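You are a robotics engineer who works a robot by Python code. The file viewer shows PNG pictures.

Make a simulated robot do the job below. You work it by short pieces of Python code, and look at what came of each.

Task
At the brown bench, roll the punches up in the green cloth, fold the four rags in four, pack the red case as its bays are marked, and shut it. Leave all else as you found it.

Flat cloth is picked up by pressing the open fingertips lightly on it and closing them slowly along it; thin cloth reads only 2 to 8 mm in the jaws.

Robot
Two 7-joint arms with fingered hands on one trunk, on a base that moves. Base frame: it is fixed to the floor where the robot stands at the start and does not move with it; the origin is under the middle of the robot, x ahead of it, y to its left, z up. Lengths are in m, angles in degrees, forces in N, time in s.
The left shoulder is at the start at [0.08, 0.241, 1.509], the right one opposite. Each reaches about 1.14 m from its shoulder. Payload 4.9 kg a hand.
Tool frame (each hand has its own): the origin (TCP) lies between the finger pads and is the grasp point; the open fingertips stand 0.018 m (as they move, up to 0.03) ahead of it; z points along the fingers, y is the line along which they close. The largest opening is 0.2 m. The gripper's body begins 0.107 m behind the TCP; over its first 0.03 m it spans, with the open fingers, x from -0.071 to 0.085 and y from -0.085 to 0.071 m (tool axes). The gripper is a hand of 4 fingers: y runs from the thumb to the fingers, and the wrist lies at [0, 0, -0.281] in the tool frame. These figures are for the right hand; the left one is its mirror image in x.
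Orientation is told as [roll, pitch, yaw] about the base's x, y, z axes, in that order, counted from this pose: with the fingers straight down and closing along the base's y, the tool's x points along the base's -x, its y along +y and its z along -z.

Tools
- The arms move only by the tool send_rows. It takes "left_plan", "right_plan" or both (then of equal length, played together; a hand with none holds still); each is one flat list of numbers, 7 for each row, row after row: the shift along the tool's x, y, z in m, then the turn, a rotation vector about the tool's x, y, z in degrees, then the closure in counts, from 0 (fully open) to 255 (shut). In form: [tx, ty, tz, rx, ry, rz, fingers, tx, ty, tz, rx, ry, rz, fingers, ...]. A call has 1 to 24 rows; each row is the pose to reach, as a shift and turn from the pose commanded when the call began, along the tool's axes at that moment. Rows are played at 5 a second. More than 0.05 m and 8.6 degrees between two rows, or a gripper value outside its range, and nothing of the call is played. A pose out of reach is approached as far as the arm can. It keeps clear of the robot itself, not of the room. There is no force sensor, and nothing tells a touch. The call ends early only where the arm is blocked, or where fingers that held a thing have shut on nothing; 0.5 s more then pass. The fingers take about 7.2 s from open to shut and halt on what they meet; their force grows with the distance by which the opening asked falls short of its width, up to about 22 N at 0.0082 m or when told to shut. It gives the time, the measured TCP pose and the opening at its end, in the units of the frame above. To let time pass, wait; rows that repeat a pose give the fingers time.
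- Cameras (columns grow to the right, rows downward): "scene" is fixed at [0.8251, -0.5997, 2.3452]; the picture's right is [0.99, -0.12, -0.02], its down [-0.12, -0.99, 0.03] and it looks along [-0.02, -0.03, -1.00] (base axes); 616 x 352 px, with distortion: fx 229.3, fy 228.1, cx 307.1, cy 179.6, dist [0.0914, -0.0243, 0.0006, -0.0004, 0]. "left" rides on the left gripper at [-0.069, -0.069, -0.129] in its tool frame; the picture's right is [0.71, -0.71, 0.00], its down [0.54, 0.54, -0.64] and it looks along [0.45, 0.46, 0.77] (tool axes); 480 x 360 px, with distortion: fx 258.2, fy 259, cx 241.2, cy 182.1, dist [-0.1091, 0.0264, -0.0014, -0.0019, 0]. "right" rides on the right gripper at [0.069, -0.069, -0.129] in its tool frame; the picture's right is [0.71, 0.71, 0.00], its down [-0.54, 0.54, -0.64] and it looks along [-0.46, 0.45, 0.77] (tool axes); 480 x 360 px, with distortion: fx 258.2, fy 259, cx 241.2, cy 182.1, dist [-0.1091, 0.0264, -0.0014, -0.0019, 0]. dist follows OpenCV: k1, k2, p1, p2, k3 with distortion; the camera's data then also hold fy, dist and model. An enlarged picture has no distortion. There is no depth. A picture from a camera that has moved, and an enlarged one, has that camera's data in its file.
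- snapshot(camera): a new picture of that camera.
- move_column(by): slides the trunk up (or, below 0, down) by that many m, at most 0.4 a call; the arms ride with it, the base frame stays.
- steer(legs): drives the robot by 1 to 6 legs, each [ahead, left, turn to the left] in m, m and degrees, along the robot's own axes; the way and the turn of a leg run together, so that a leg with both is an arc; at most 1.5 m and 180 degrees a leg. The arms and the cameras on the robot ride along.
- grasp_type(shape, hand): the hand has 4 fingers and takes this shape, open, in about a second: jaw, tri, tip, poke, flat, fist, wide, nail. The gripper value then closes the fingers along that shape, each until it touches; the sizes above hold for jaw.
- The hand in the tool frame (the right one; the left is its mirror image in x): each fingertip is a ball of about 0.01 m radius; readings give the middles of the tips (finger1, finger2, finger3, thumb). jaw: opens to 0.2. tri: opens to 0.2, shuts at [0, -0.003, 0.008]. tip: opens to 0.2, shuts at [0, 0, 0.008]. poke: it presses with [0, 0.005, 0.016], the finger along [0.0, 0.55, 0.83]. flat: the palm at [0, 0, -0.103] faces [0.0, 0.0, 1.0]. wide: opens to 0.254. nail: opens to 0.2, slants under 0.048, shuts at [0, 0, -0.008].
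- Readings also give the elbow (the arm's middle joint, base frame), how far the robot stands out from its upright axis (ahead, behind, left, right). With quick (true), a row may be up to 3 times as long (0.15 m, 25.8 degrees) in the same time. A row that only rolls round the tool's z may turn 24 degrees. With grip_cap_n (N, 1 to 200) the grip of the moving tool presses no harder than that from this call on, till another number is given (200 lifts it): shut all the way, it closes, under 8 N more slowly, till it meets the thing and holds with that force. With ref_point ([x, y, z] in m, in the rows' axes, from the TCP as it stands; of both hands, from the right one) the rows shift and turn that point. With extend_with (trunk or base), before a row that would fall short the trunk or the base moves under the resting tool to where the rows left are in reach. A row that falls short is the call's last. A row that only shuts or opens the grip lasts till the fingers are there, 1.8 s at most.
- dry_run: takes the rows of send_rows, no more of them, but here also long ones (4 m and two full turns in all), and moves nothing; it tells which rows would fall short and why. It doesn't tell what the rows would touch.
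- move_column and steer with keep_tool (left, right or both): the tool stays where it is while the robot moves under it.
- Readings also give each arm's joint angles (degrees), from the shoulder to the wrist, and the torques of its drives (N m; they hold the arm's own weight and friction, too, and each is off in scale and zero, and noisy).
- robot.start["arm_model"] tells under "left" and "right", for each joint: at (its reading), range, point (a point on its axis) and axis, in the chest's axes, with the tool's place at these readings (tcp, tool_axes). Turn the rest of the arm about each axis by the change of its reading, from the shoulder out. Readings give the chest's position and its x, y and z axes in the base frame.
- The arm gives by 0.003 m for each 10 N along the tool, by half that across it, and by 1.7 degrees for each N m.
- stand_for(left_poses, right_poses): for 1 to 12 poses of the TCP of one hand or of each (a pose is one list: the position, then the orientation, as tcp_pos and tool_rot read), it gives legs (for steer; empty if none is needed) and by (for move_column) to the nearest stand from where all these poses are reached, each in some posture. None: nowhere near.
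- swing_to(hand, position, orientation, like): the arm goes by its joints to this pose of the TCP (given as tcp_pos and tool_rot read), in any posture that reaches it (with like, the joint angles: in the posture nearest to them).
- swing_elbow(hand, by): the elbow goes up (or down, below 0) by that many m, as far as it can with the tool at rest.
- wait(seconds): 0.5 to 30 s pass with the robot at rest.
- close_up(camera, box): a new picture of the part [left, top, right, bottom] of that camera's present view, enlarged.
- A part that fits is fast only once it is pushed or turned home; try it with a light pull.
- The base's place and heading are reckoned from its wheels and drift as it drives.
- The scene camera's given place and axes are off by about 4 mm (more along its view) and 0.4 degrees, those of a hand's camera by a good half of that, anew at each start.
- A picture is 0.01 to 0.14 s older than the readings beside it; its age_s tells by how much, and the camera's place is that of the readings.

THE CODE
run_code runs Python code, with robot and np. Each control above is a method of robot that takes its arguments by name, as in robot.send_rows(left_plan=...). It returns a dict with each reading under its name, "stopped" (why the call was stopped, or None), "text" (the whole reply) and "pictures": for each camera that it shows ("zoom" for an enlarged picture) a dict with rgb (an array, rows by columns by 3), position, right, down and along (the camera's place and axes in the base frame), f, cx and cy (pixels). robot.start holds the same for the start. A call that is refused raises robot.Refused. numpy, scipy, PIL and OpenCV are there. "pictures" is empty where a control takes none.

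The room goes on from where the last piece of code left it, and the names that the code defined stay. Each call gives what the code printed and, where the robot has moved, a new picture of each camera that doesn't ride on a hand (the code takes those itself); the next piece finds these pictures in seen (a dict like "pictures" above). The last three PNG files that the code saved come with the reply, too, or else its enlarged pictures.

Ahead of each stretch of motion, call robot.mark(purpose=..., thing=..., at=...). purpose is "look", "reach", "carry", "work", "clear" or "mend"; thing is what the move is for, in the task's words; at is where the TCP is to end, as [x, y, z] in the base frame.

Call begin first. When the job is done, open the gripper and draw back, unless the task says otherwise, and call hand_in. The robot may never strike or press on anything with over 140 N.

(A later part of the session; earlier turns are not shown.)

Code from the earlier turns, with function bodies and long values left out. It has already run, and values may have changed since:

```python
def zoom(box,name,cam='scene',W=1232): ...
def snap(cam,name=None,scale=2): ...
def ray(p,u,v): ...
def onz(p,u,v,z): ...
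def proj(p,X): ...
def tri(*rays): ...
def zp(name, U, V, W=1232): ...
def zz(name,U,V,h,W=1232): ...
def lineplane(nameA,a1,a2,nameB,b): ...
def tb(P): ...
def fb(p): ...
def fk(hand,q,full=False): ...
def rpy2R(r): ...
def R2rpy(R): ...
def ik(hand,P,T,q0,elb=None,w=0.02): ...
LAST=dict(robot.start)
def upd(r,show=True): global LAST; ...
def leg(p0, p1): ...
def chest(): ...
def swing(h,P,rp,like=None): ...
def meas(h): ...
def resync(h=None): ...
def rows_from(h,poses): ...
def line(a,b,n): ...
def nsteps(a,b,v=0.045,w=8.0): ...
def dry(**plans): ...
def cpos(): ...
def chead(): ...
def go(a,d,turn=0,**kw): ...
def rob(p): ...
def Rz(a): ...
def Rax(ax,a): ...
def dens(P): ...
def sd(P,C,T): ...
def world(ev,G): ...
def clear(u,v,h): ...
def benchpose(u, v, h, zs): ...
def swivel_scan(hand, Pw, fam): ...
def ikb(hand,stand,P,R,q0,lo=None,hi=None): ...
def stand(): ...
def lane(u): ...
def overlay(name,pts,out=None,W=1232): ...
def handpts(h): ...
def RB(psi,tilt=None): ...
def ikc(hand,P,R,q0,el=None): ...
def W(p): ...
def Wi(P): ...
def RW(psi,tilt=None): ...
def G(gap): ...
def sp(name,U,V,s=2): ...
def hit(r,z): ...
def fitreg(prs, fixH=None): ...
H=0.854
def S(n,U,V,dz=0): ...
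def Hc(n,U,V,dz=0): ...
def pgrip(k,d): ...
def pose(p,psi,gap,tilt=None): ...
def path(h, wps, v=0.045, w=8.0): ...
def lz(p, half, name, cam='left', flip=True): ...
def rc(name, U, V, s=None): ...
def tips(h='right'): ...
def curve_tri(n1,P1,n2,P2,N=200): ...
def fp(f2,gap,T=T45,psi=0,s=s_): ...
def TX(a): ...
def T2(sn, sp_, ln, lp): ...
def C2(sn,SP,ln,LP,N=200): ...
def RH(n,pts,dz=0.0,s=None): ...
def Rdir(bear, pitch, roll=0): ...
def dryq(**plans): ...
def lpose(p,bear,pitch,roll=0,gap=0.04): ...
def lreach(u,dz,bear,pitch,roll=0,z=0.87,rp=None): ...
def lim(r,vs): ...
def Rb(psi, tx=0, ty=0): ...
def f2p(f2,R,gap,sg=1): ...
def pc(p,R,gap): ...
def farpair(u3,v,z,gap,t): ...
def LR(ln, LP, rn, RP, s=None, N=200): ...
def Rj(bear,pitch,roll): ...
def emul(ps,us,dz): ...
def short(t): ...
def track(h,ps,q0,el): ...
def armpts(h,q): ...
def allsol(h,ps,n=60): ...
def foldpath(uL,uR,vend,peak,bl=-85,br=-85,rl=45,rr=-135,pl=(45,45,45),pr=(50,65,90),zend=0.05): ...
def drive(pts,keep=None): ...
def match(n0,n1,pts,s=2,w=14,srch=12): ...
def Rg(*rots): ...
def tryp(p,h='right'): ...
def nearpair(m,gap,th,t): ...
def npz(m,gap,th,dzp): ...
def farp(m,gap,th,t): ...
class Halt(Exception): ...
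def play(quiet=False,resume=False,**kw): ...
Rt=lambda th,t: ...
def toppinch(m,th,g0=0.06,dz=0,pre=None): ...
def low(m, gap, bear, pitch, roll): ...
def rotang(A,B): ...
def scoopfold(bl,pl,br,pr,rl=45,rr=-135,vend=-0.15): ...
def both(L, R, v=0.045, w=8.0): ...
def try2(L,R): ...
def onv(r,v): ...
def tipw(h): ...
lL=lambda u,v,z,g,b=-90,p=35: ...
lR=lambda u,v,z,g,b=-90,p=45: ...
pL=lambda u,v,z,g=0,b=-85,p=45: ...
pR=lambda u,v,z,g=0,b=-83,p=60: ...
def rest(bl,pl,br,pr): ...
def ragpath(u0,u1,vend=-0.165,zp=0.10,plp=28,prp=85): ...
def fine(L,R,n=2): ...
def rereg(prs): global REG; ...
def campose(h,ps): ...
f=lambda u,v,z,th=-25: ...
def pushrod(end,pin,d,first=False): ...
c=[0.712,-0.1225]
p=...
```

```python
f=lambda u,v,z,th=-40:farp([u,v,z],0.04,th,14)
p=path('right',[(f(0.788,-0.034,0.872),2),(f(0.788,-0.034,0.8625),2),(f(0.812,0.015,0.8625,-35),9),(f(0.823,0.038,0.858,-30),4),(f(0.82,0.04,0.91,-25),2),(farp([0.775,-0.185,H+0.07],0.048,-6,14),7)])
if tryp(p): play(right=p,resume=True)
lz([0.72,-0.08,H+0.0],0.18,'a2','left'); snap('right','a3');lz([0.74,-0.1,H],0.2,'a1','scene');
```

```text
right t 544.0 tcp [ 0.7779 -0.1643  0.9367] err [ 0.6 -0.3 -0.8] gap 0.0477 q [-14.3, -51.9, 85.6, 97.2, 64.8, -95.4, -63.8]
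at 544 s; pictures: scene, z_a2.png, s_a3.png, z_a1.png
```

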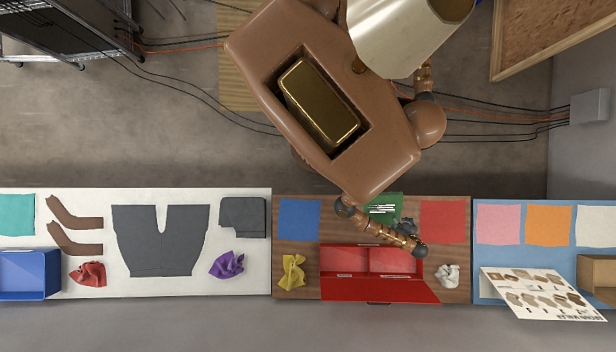

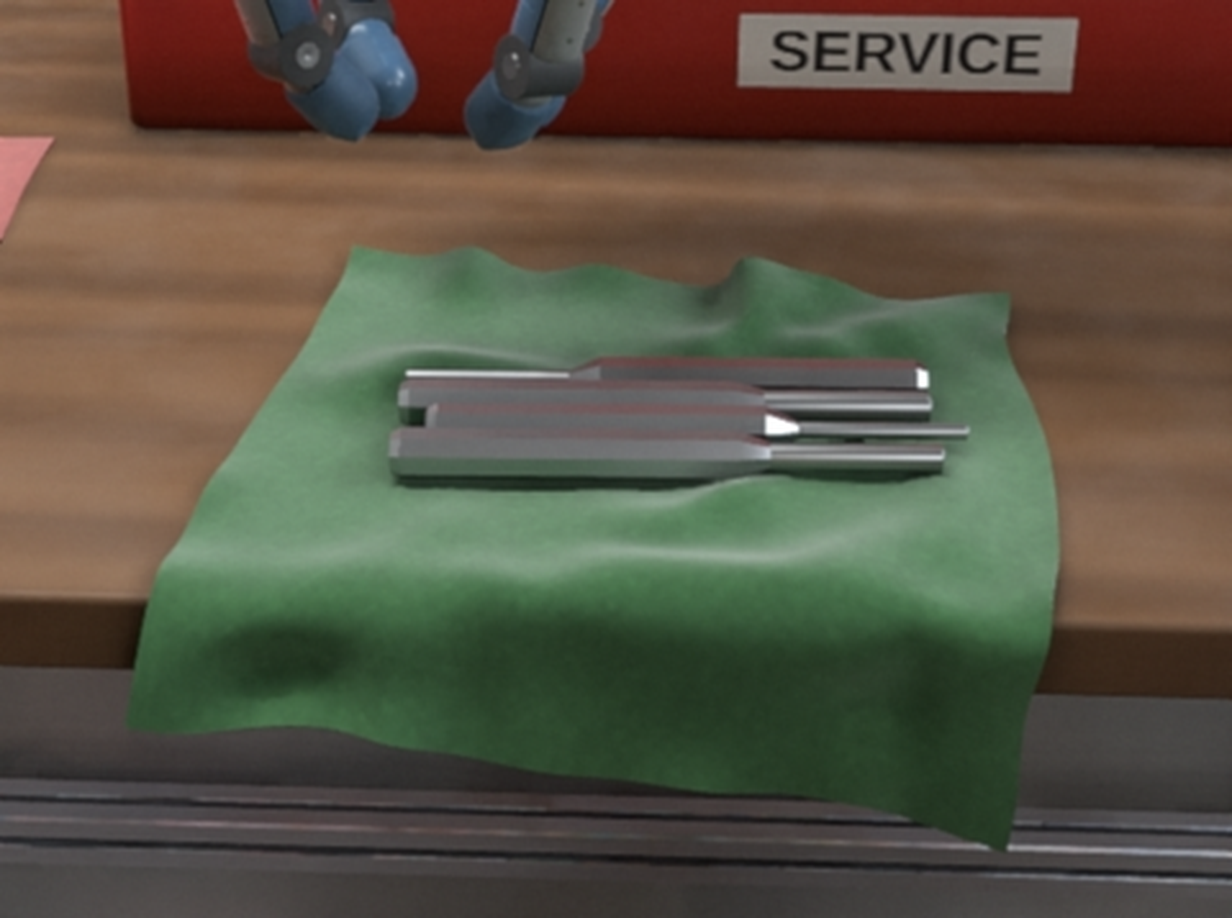

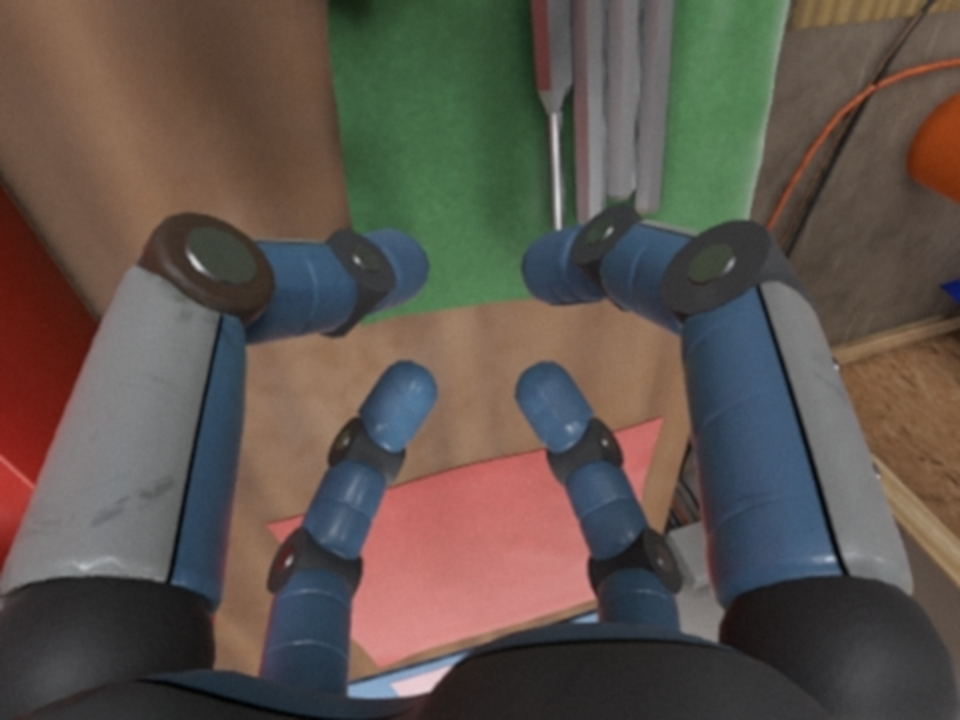

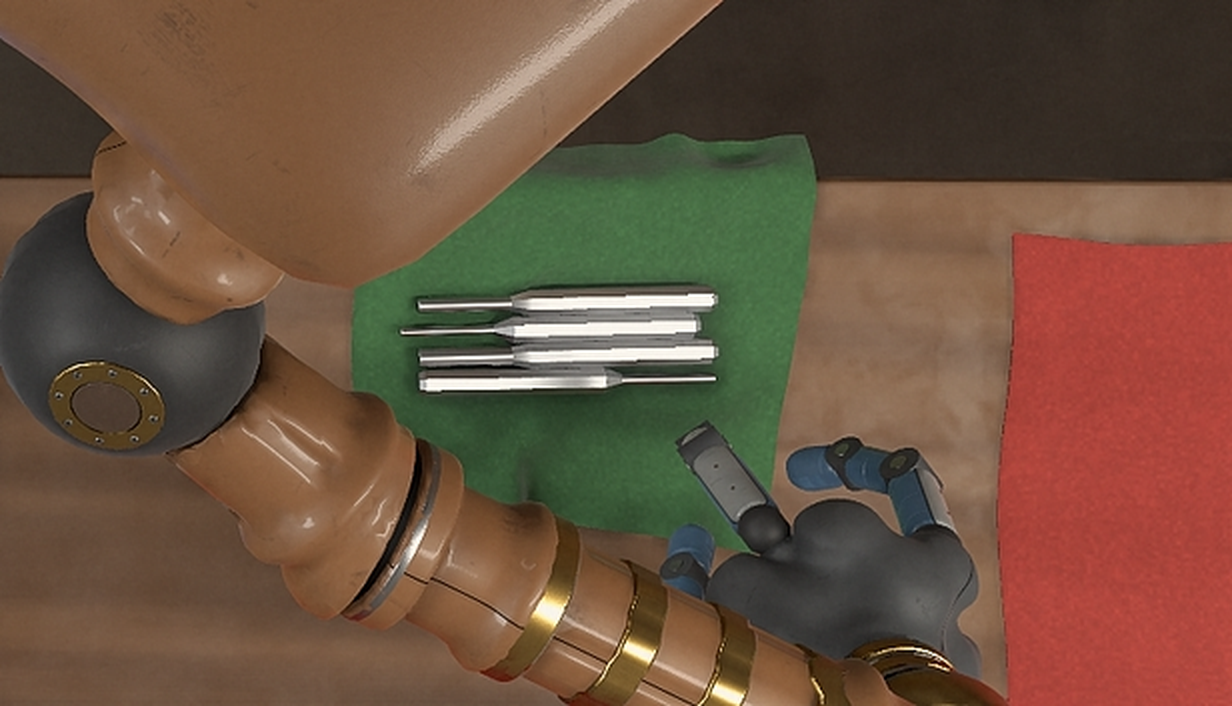

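```python
o=RH('a3',[(362,323,0.002),(346,180,0.003),(333,80,0.004),(558,228,0.009),(553,100,0.009),(650,210,0.009)],s=2)
e=(o[0]-o[2])[:2];e/=np.linalg.norm(e);th=np.degrees(np.arctan2(e[1],e[0]));m=o[0][:2]-0.034*e+0.009*np.array([-e[1],e[0]]);print(th,m)
robot.mark(purpose='work',thing='green cloth: far flap over the punches',at=list(W([0.795,-0.055,H+0.04])))
p=path('right',toppinch(m,th,0.055))
if tryp(p): play(right=p,resume=True,grip_cap_n=14)
p=path('right',[(pc([m[0]+0.004,m[1]+0.012,0.878],Rt(th,2),0),2),(pc([m[0]+0.01,-0.155,H+0.062],Rt(-5,-4),0),3),(pc([0.788,-0.115,H+0.078],Rt(-2,-12),0),3)])
if tryp(p):play(right=p)
lz([0.72,-0.1,H+0.02],0.16,'a2','left'); snap('right','a3');
```

```text
(362, 323, 0.002) [ 0.8142 -0.2066]
(346, 180, 0.003) [ 0.7467 -0.1958]
(333, 80, 0.004) [ 0.7107 -0.191 ]
(558, 228, 0.009) [ 0.7836 -0.1114]
(553, 100, 0.009) [ 0.7295 -0.1123]
(650, 210, 0.009) [ 0.784  -0.0663]
-8.538654890642556 [ 0.782  -0.1926]
right t 548.7 tcp [ 0.7839 -0.1859  0.8677] err [1.1 0.5 3.8] gap 0.0084 q [-14.4, -48.7, 80.4, 94.1, 51.7, -86.5, -61.6]
STOPPED: stopped in row 6 (right hand): the held thing left the tool; the commanded pose is now the measured one
stopped in row 6 (right hand): the held thing left the tool; the commanded pose is now the measured one
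Traceback (most recent call last):
  File "code215", line 7, in <module>
    if tryp(p):play(right=p)
               ~~~~^^^^^^^^^
  File "code155", line 15, in play
    raise Halt(r['stopped'])
Halt: stopped in row 6 (right hand): the held thing left the tool; the commanded pose is now the measured one
at 550 s; pictures: scene
```

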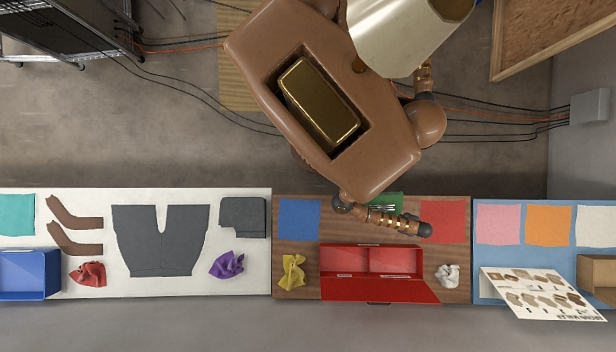

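```python
print(tipw('right'),LAST['right_finger_gap']);lz([0.72,-0.1,H+0.02],0.16,'a2','left'); snap('right','a3');
```

```text
[[ 0.7842 -0.1459  0.0586]
 [ 0.8001 -0.1463  0.0591]
 [ 0.7992 -0.163   0.0598]
 [ 0.7831 -0.1621  0.0607]] 0.0
at 550 s; pictures: z_a2.png, s_a3.png
```

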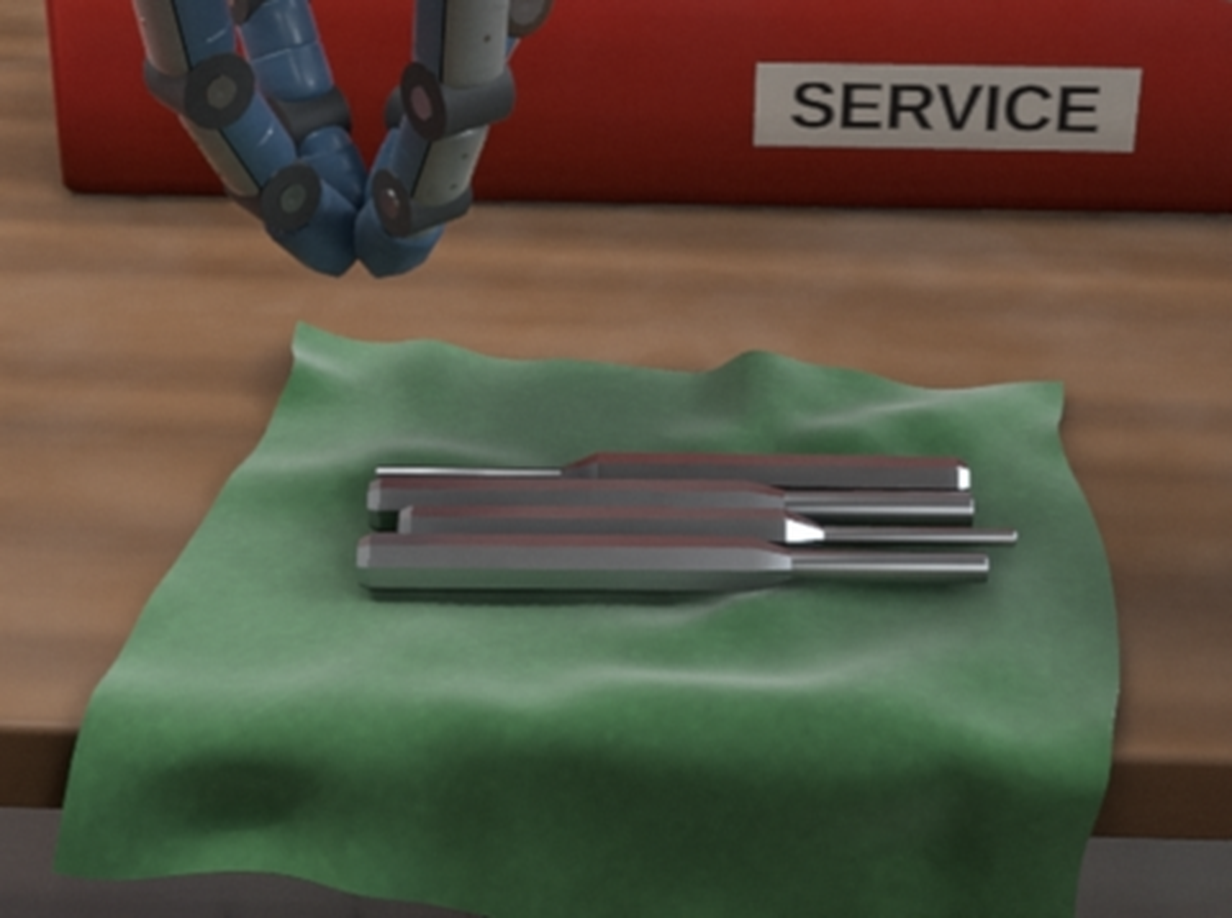

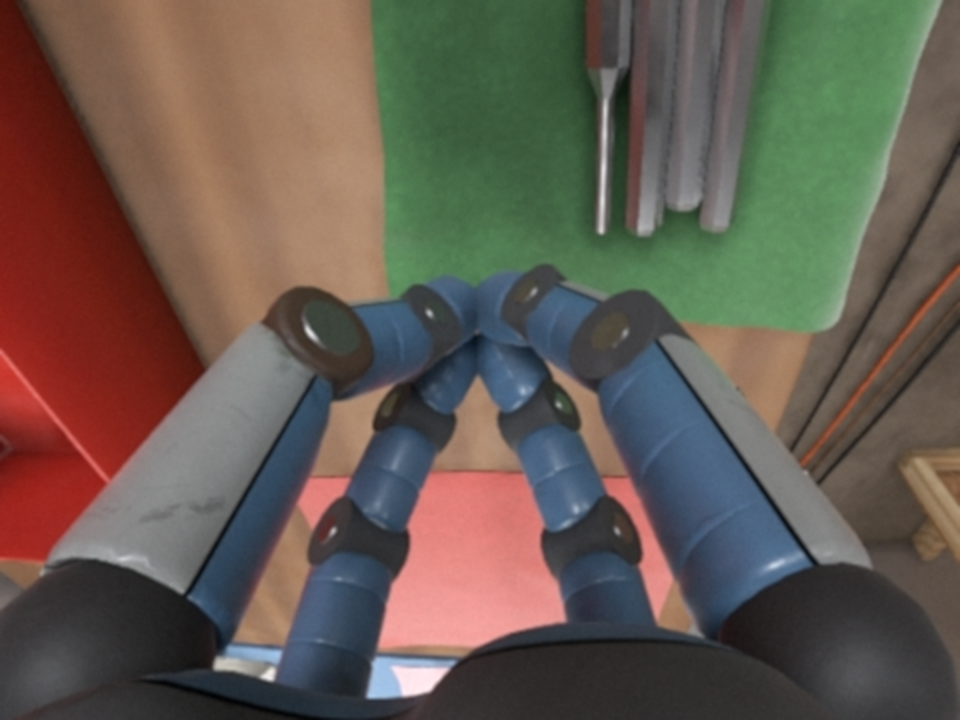

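```python
m=o[0][:2]-0.046*e+0.013*np.array([-e[1],e[0]]);print(m)
robot.mark(purpose='mend',thing='green cloth: far +u corner',at=list(W([m[0],m[1]+0.006,0.864])))
f=lambda z,g,t:farp([m[0],m[1],z],g,th,t)
p=path('right',[(f(0.888,0.068,15),10),(f(0.868,0.068,15),2),(f(0.8595,0.068,15),2),(f(0.8585,0.044,15),6)])
if tryp(p): play(right=p,resume=True,grip_cap_n=14)
print(tipw('right'));lz([0.77,-0.18,H+0.01],0.08,'a2','left'); snap('right','a3');
```

```text
[ 0.7707 -0.1869]
right t 554.7 tcp [ 0.7738 -0.1682  0.8713] err [ 0.2 -0.6 -0.7] gap 0.042 q [-14.9, -48.9, 83.4, 89.3, 62.7, -90.0, -67.0]
[[ 0.7616 -0.1513  0.0172]
 [ 0.7909 -0.155   0.0176]
 [ 0.7863 -0.1835  0.0093]
 [ 0.7534 -0.1809  0.0077]]
at 555 s; pictures: scene, z_a2.png, s_a3.png
```

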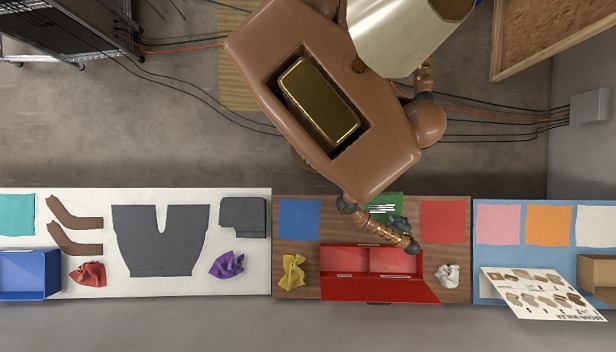

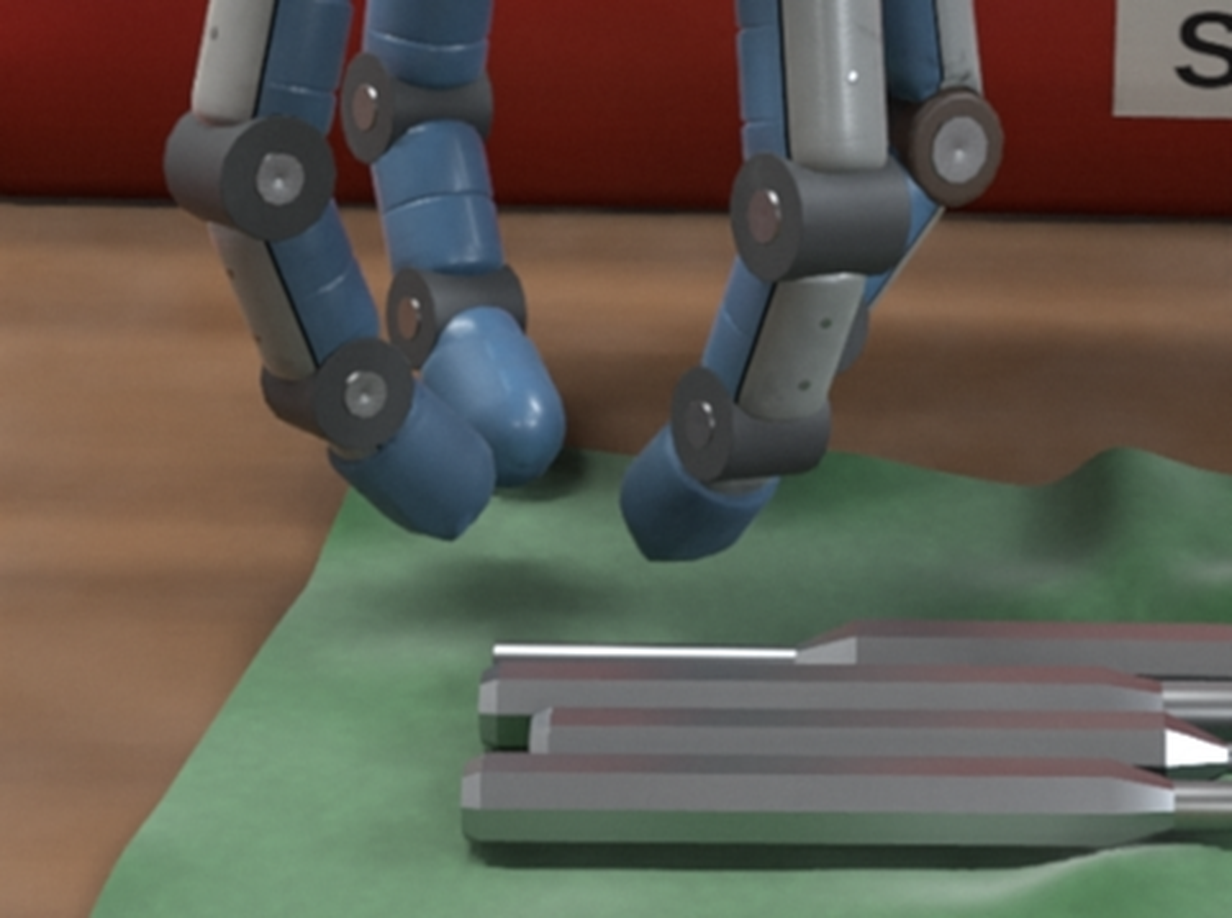

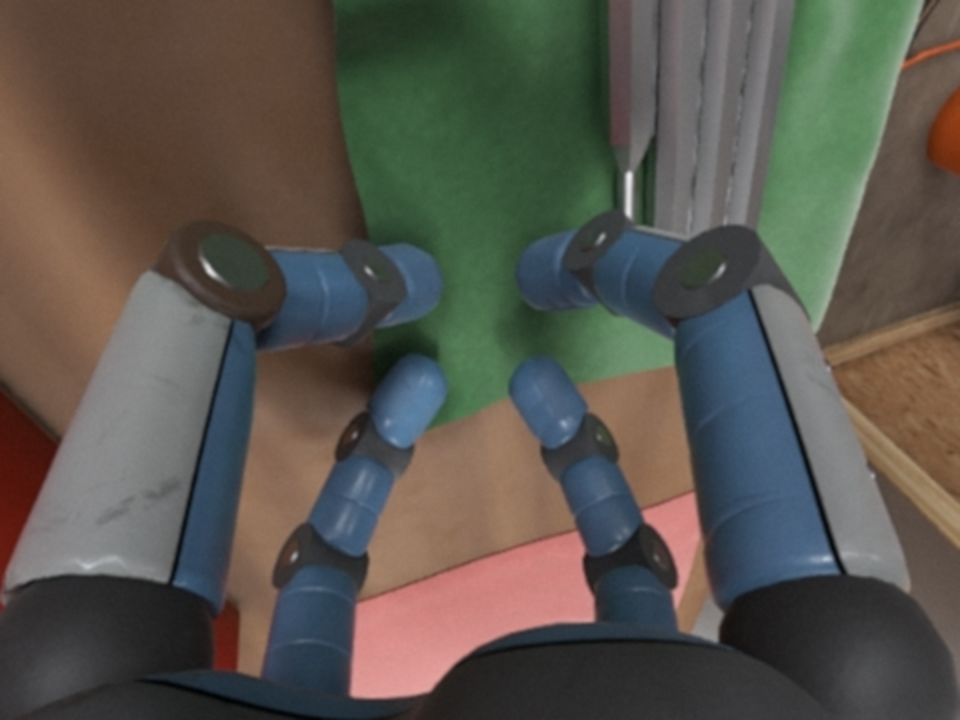

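```python
m=o[0][:2]-0.057*e+0.014*np.array([-e[1],e[0]]);print(m)
f=lambda z,g,t:farp([m[0],m[1],z],g,th,t)
p=path('right',[(f(0.872,0.05,14),2),(f(0.872,0.108,12),10),(f(0.858,0.108,12),3),(f(0.8565,0.07,13),9)])
if tryp(p): play(right=p,resume=True,grip_cap_n=14)
print(tipw('right'));lz([0.77,-0.18,H+0.01],0.08,'a2','left'); snap('right','a3');
```

```text
[ 0.76   -0.1842]
right t 560.3 tcp [ 0.7642 -0.1557  0.8721] err [-0.  -0.   0.7] gap 0.0579 q [-11.5, -48.7, 80.5, 93.7, 60.1, -89.5, -64.9]
[[ 0.7463 -0.1302  0.0182]
 [ 0.7898 -0.1362  0.0177]
 [ 0.7826 -0.1794  0.0084]
 [ 0.7381 -0.174   0.0079]]
at 560 s; pictures: scene, z_a2.png, s_a3.png
```

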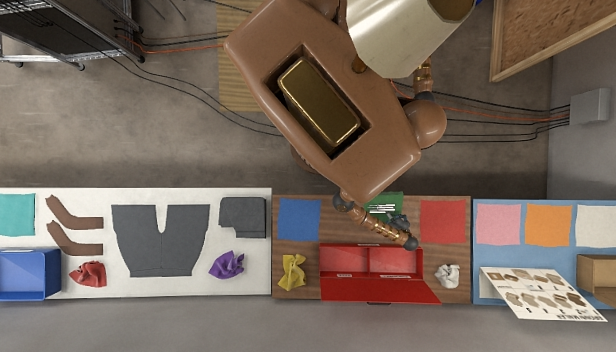

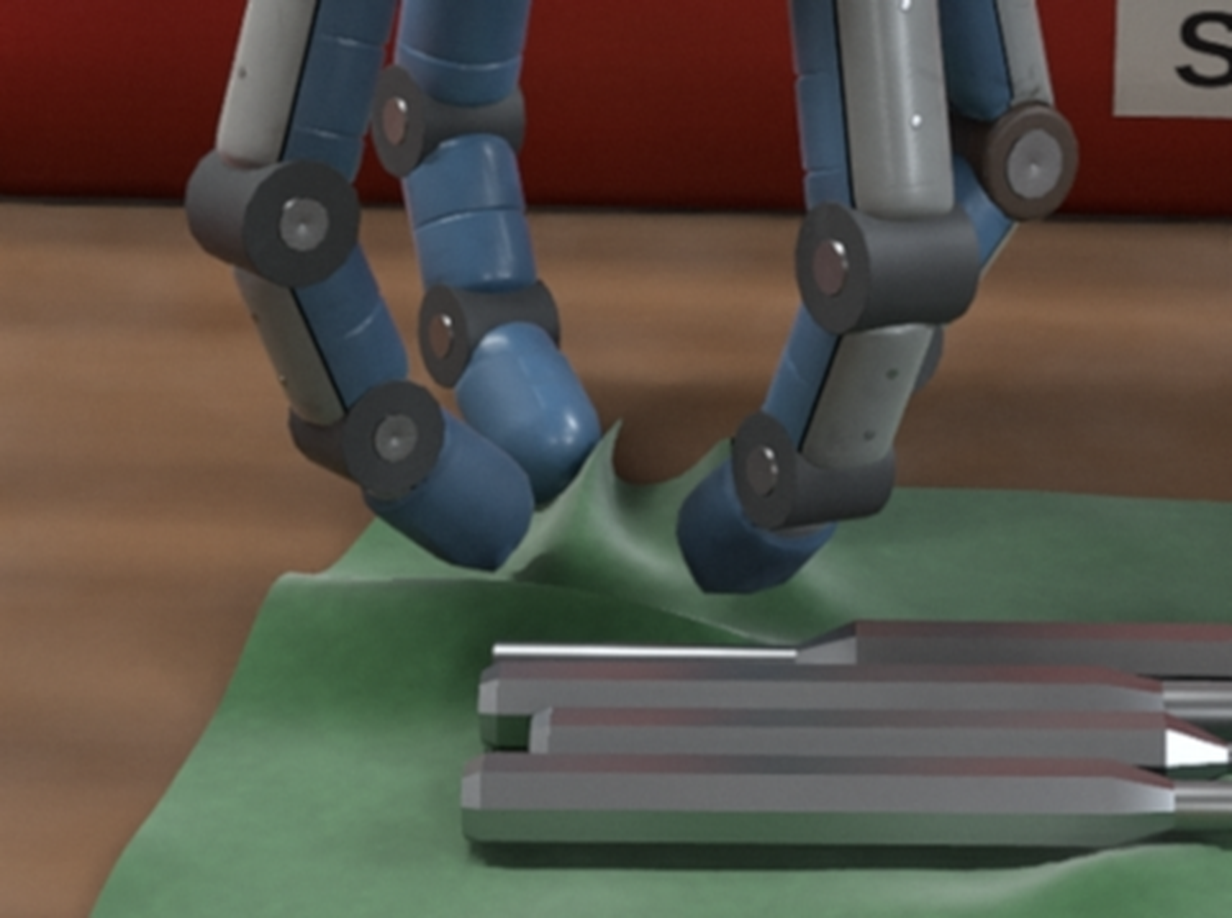

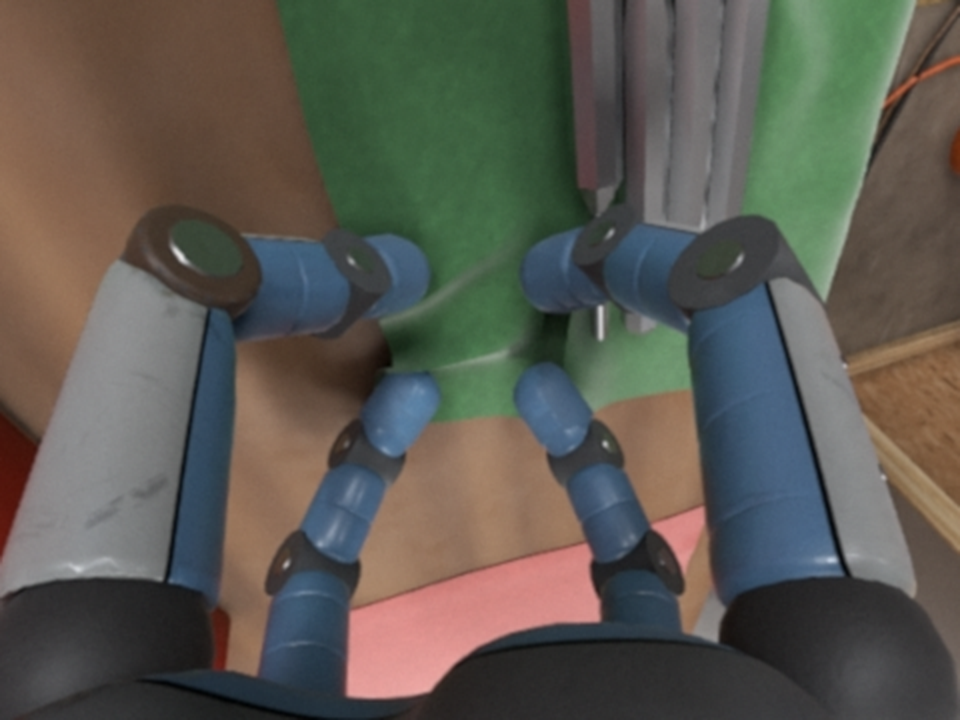

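```python
m2=m+np.array([0.003,0.002]);f=lambda z,g,t:farp([m2[0],m2[1],z],g,th,t)
p=path('right',[(f(0.8565,0.04,14),5),(f(0.8565,0.02,12),4),(f(0.8565,0,8),5)])
if tryp(p): play(right=p,resume=True,grip_cap_n=14)
robot.mark(purpose='work',thing='green cloth: far flap over the punches',at=list(W([0.775,-0.06,H+0.04])))
if LAST['right_finger_gap']>0.012:
    p=path('right',[(pc([m2[0]+0.004,m2[1]+0.012,0.878],Rt(th,4),0),2),(pc([m2[0]+0.008,-0.152,H+0.058],Rt(-5,-4),0),3),(pc([0.773,-0.115,H+0.074],Rt(-2,-12),0),3)])
    if tryp(p):play(right=p)
lz([0.72,-0.1,H+0.02],0.16,'a2','left'); snap('right','a3');
```

```text
right t 563.7 tcp [ 0.7635 -0.1767  0.8672] err [-0.3  0.   1.8] gap 0.0249 q [-12.0, -49.3, 79.9, 93.5, 56.4, -87.2, -64.2]
right t 566.1 tcp [ 0.7729 -0.1137  0.9355] err [-0.2 -0.3 -0.3] gap 0.0174 q [-5.0, -51.8, 66.9, 120.7, 34.2, -92.0, -49.3]
at 566 s; pictures: scene, z_a2.png, s_a3.png
```

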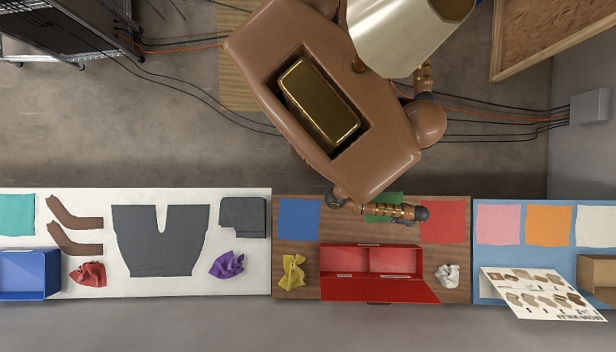

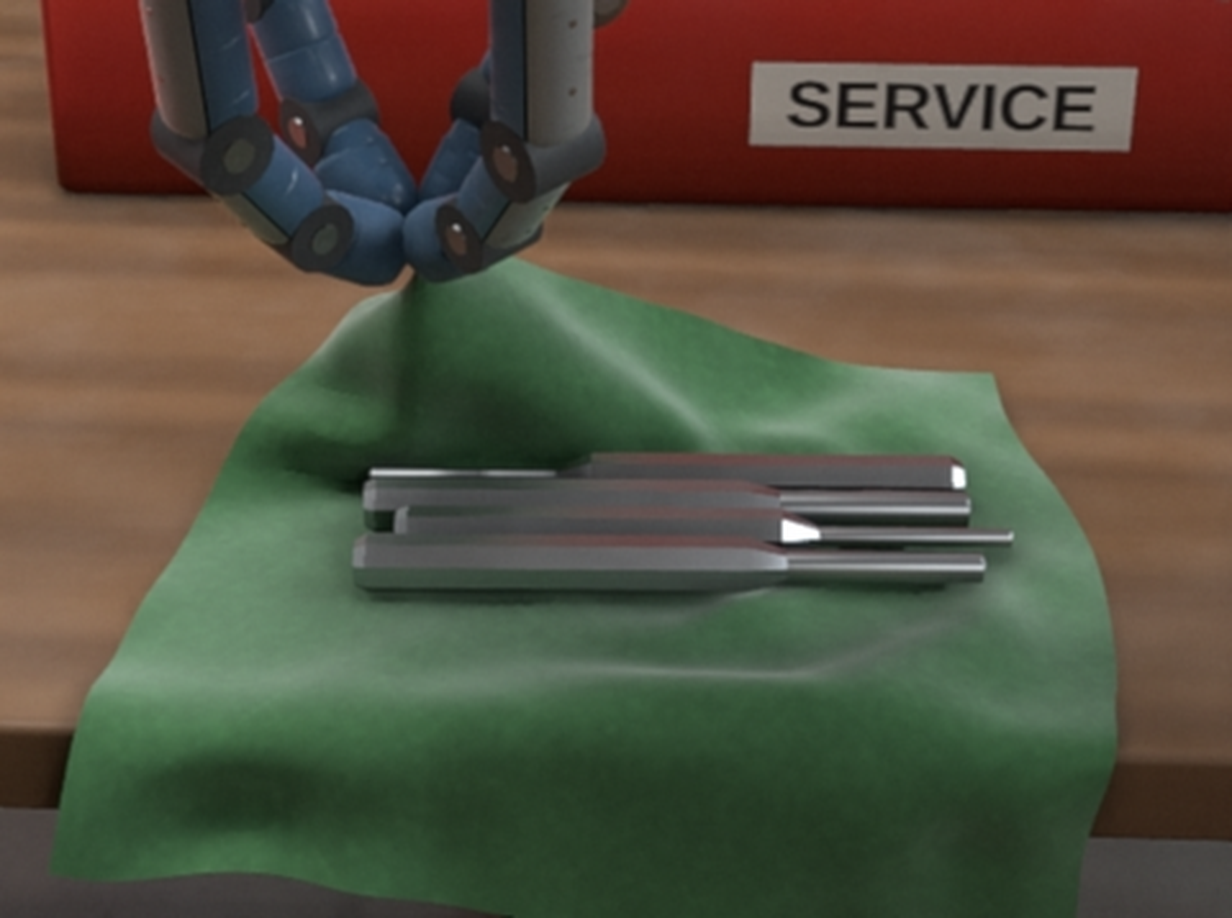

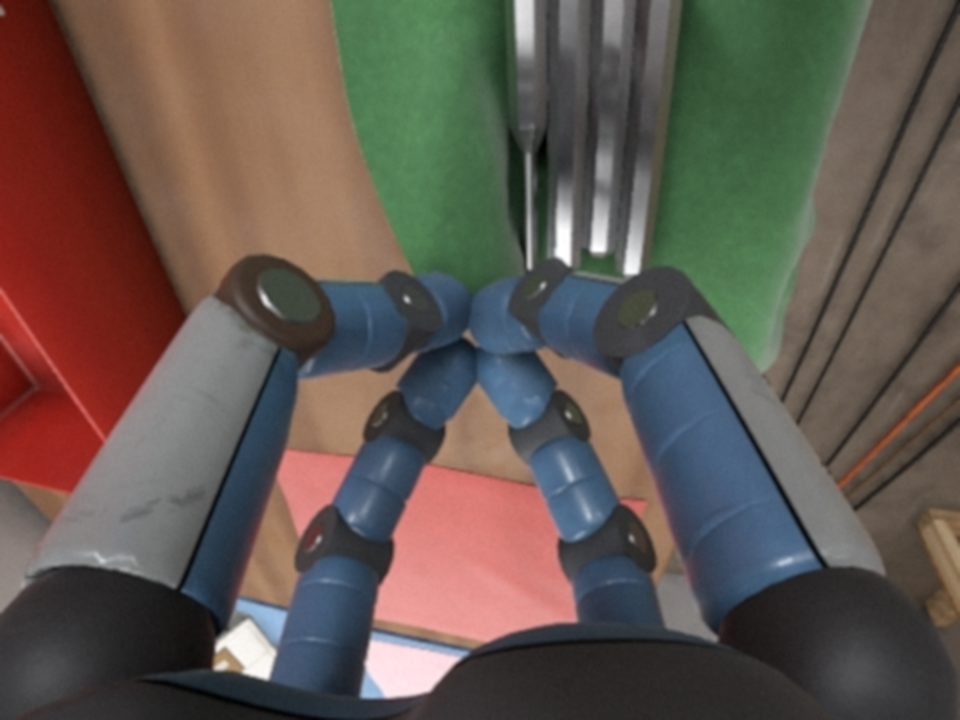

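```python
p=path('right',[(pc([0.776,-0.078,H+0.072],Rt(0,-20),0),2),(pc([0.778,-0.048,H+0.05],Rt(0,-27),0),3),(pc([0.778,-0.034,H+0.030],Rt(0,-30),0),2)])
if tryp(p):play(right=p)
lz([0.72,-0.09,H+0.01],0.16,'a2','left'); snap('right','a3');lz([0.74,-0.1,H],0.2,'a1','scene');
```

```text
STOPPED: stopped in row 7 (right hand): the held thing left the tool; the commanded pose is now the measured one
stopped in row 7 (right hand): the held thing left the tool; the commanded pose is now the measured one
Traceback (most recent call last):
  File "code220", line 2, in <module>
    if tryp(p):play(right=p)
               ~~~~^^^^^^^^^
  File "code155", line 15, in play
    raise Halt(r['stopped'])
Halt: stopped in row 7 (right hand): the held thing left the tool; the commanded pose is now the measured one
at 569 s; pictures: scene
```

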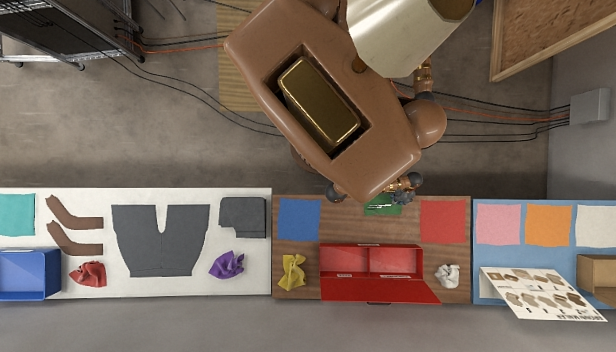

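```python
print(tipw('right'),LAST['right_finger_gap']);lz([0.72,-0.09,H+0.01],0.16,'a2','left'); snap('right','a3');lz([0.74,-0.1,H],0.2,'a1','scene');
```

```text
[[ 0.7702 -0.0281  0.0248]
 [ 0.7869 -0.0286  0.0241]
 [ 0.7867 -0.0439  0.0328]
 [ 0.771  -0.0422  0.0333]] 0.0
at 569 s; pictures: z_a2.png, s_a3.png, z_a1.png
```

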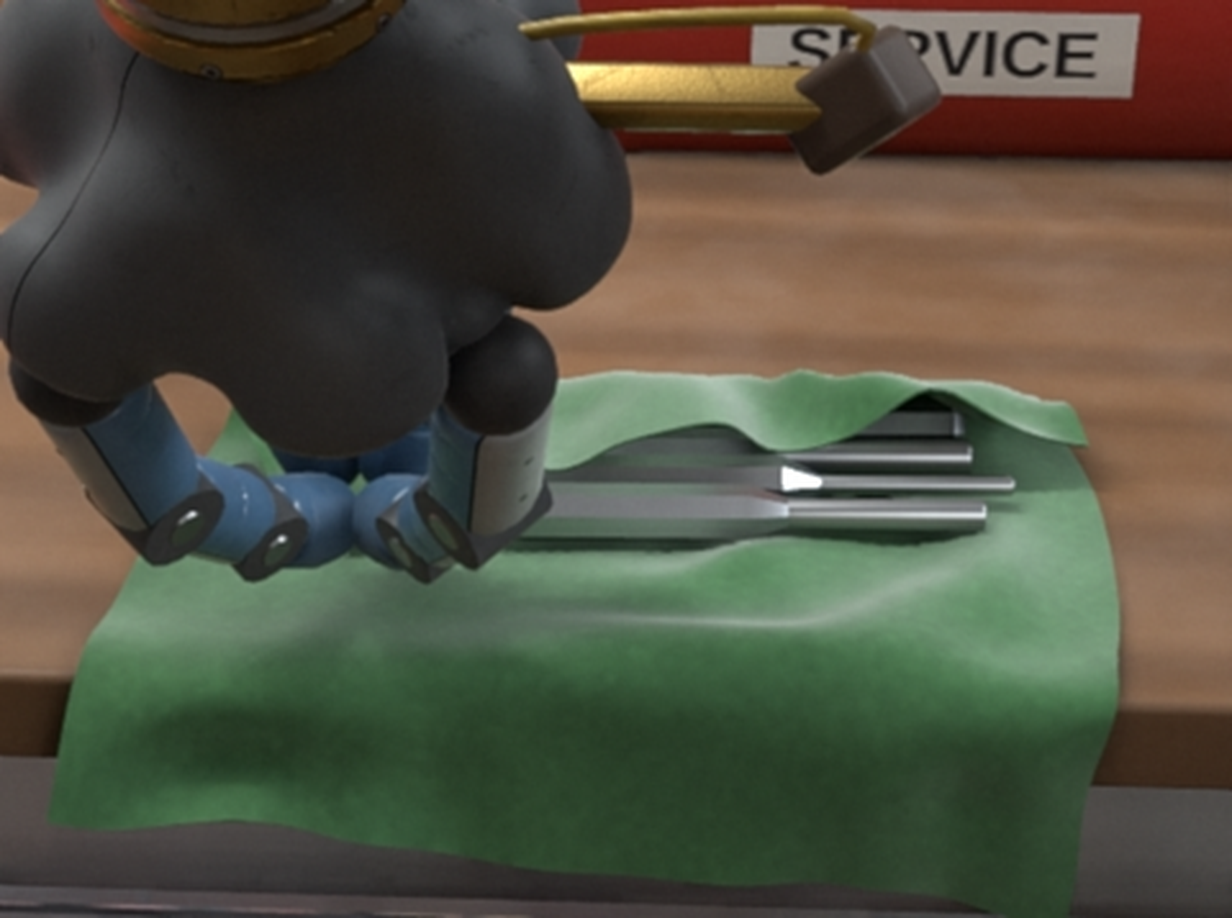

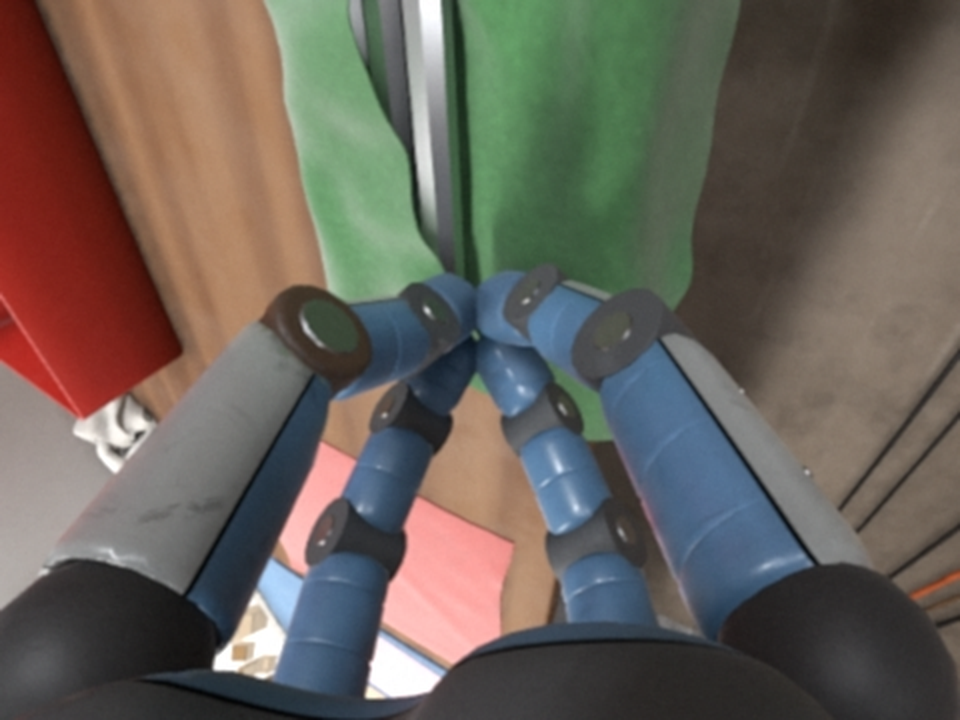

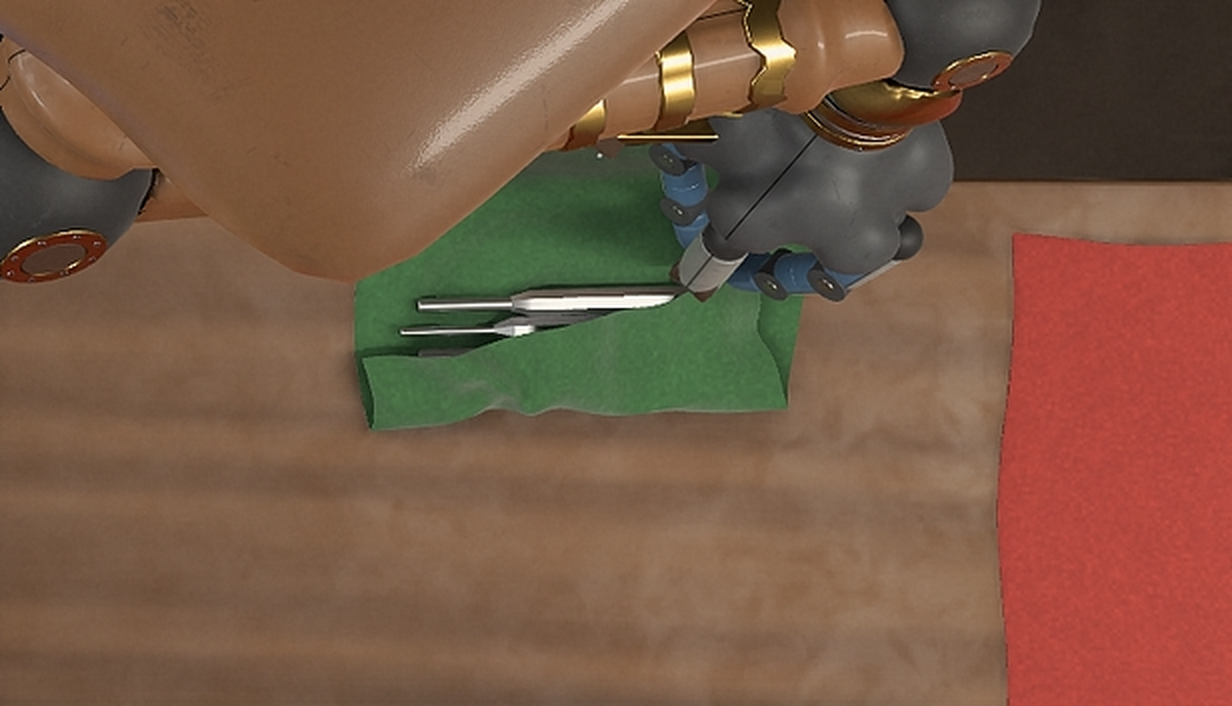

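```python
robot.mark(purpose='reach',thing='green cloth: the two near corners',at=list(W([0.85,0.04,H+0.02])))
p=path('right',[(farp([0.779,-0.040,H+0.033],0.012,0,-28),2),(farp([0.78,-0.030,H+0.042],0.03,0,-30),3),(lR(0.83,0.085,0.02,0.075,-87,47),9)])
if tryp(p):play(right=p,resume=True)
lz([0.72,-0.03,H-0.01],0.18,'a2','left'); snap('right','a3');lz([0.74,-0.06,H],0.2,'a1','scene');
```

```text
['right hand would fall short: row 13, 14 (row 13: the arm would meet the other arm; short by 0.01 m and 1.0 degrees; the last pose is in reach with the'] right hand would fall short: row 13, 14 (row 13: the arm would meet the other arm; short by 0.01 m and 1.0 degrees; the last pose is in reach with the trunk moved by 0.05 m; with extend_with the robot looks for a place from which the rows are in reach)
at 569 s; pictures: scene, z_a2.png, s_a3.png, z_a1.png
```

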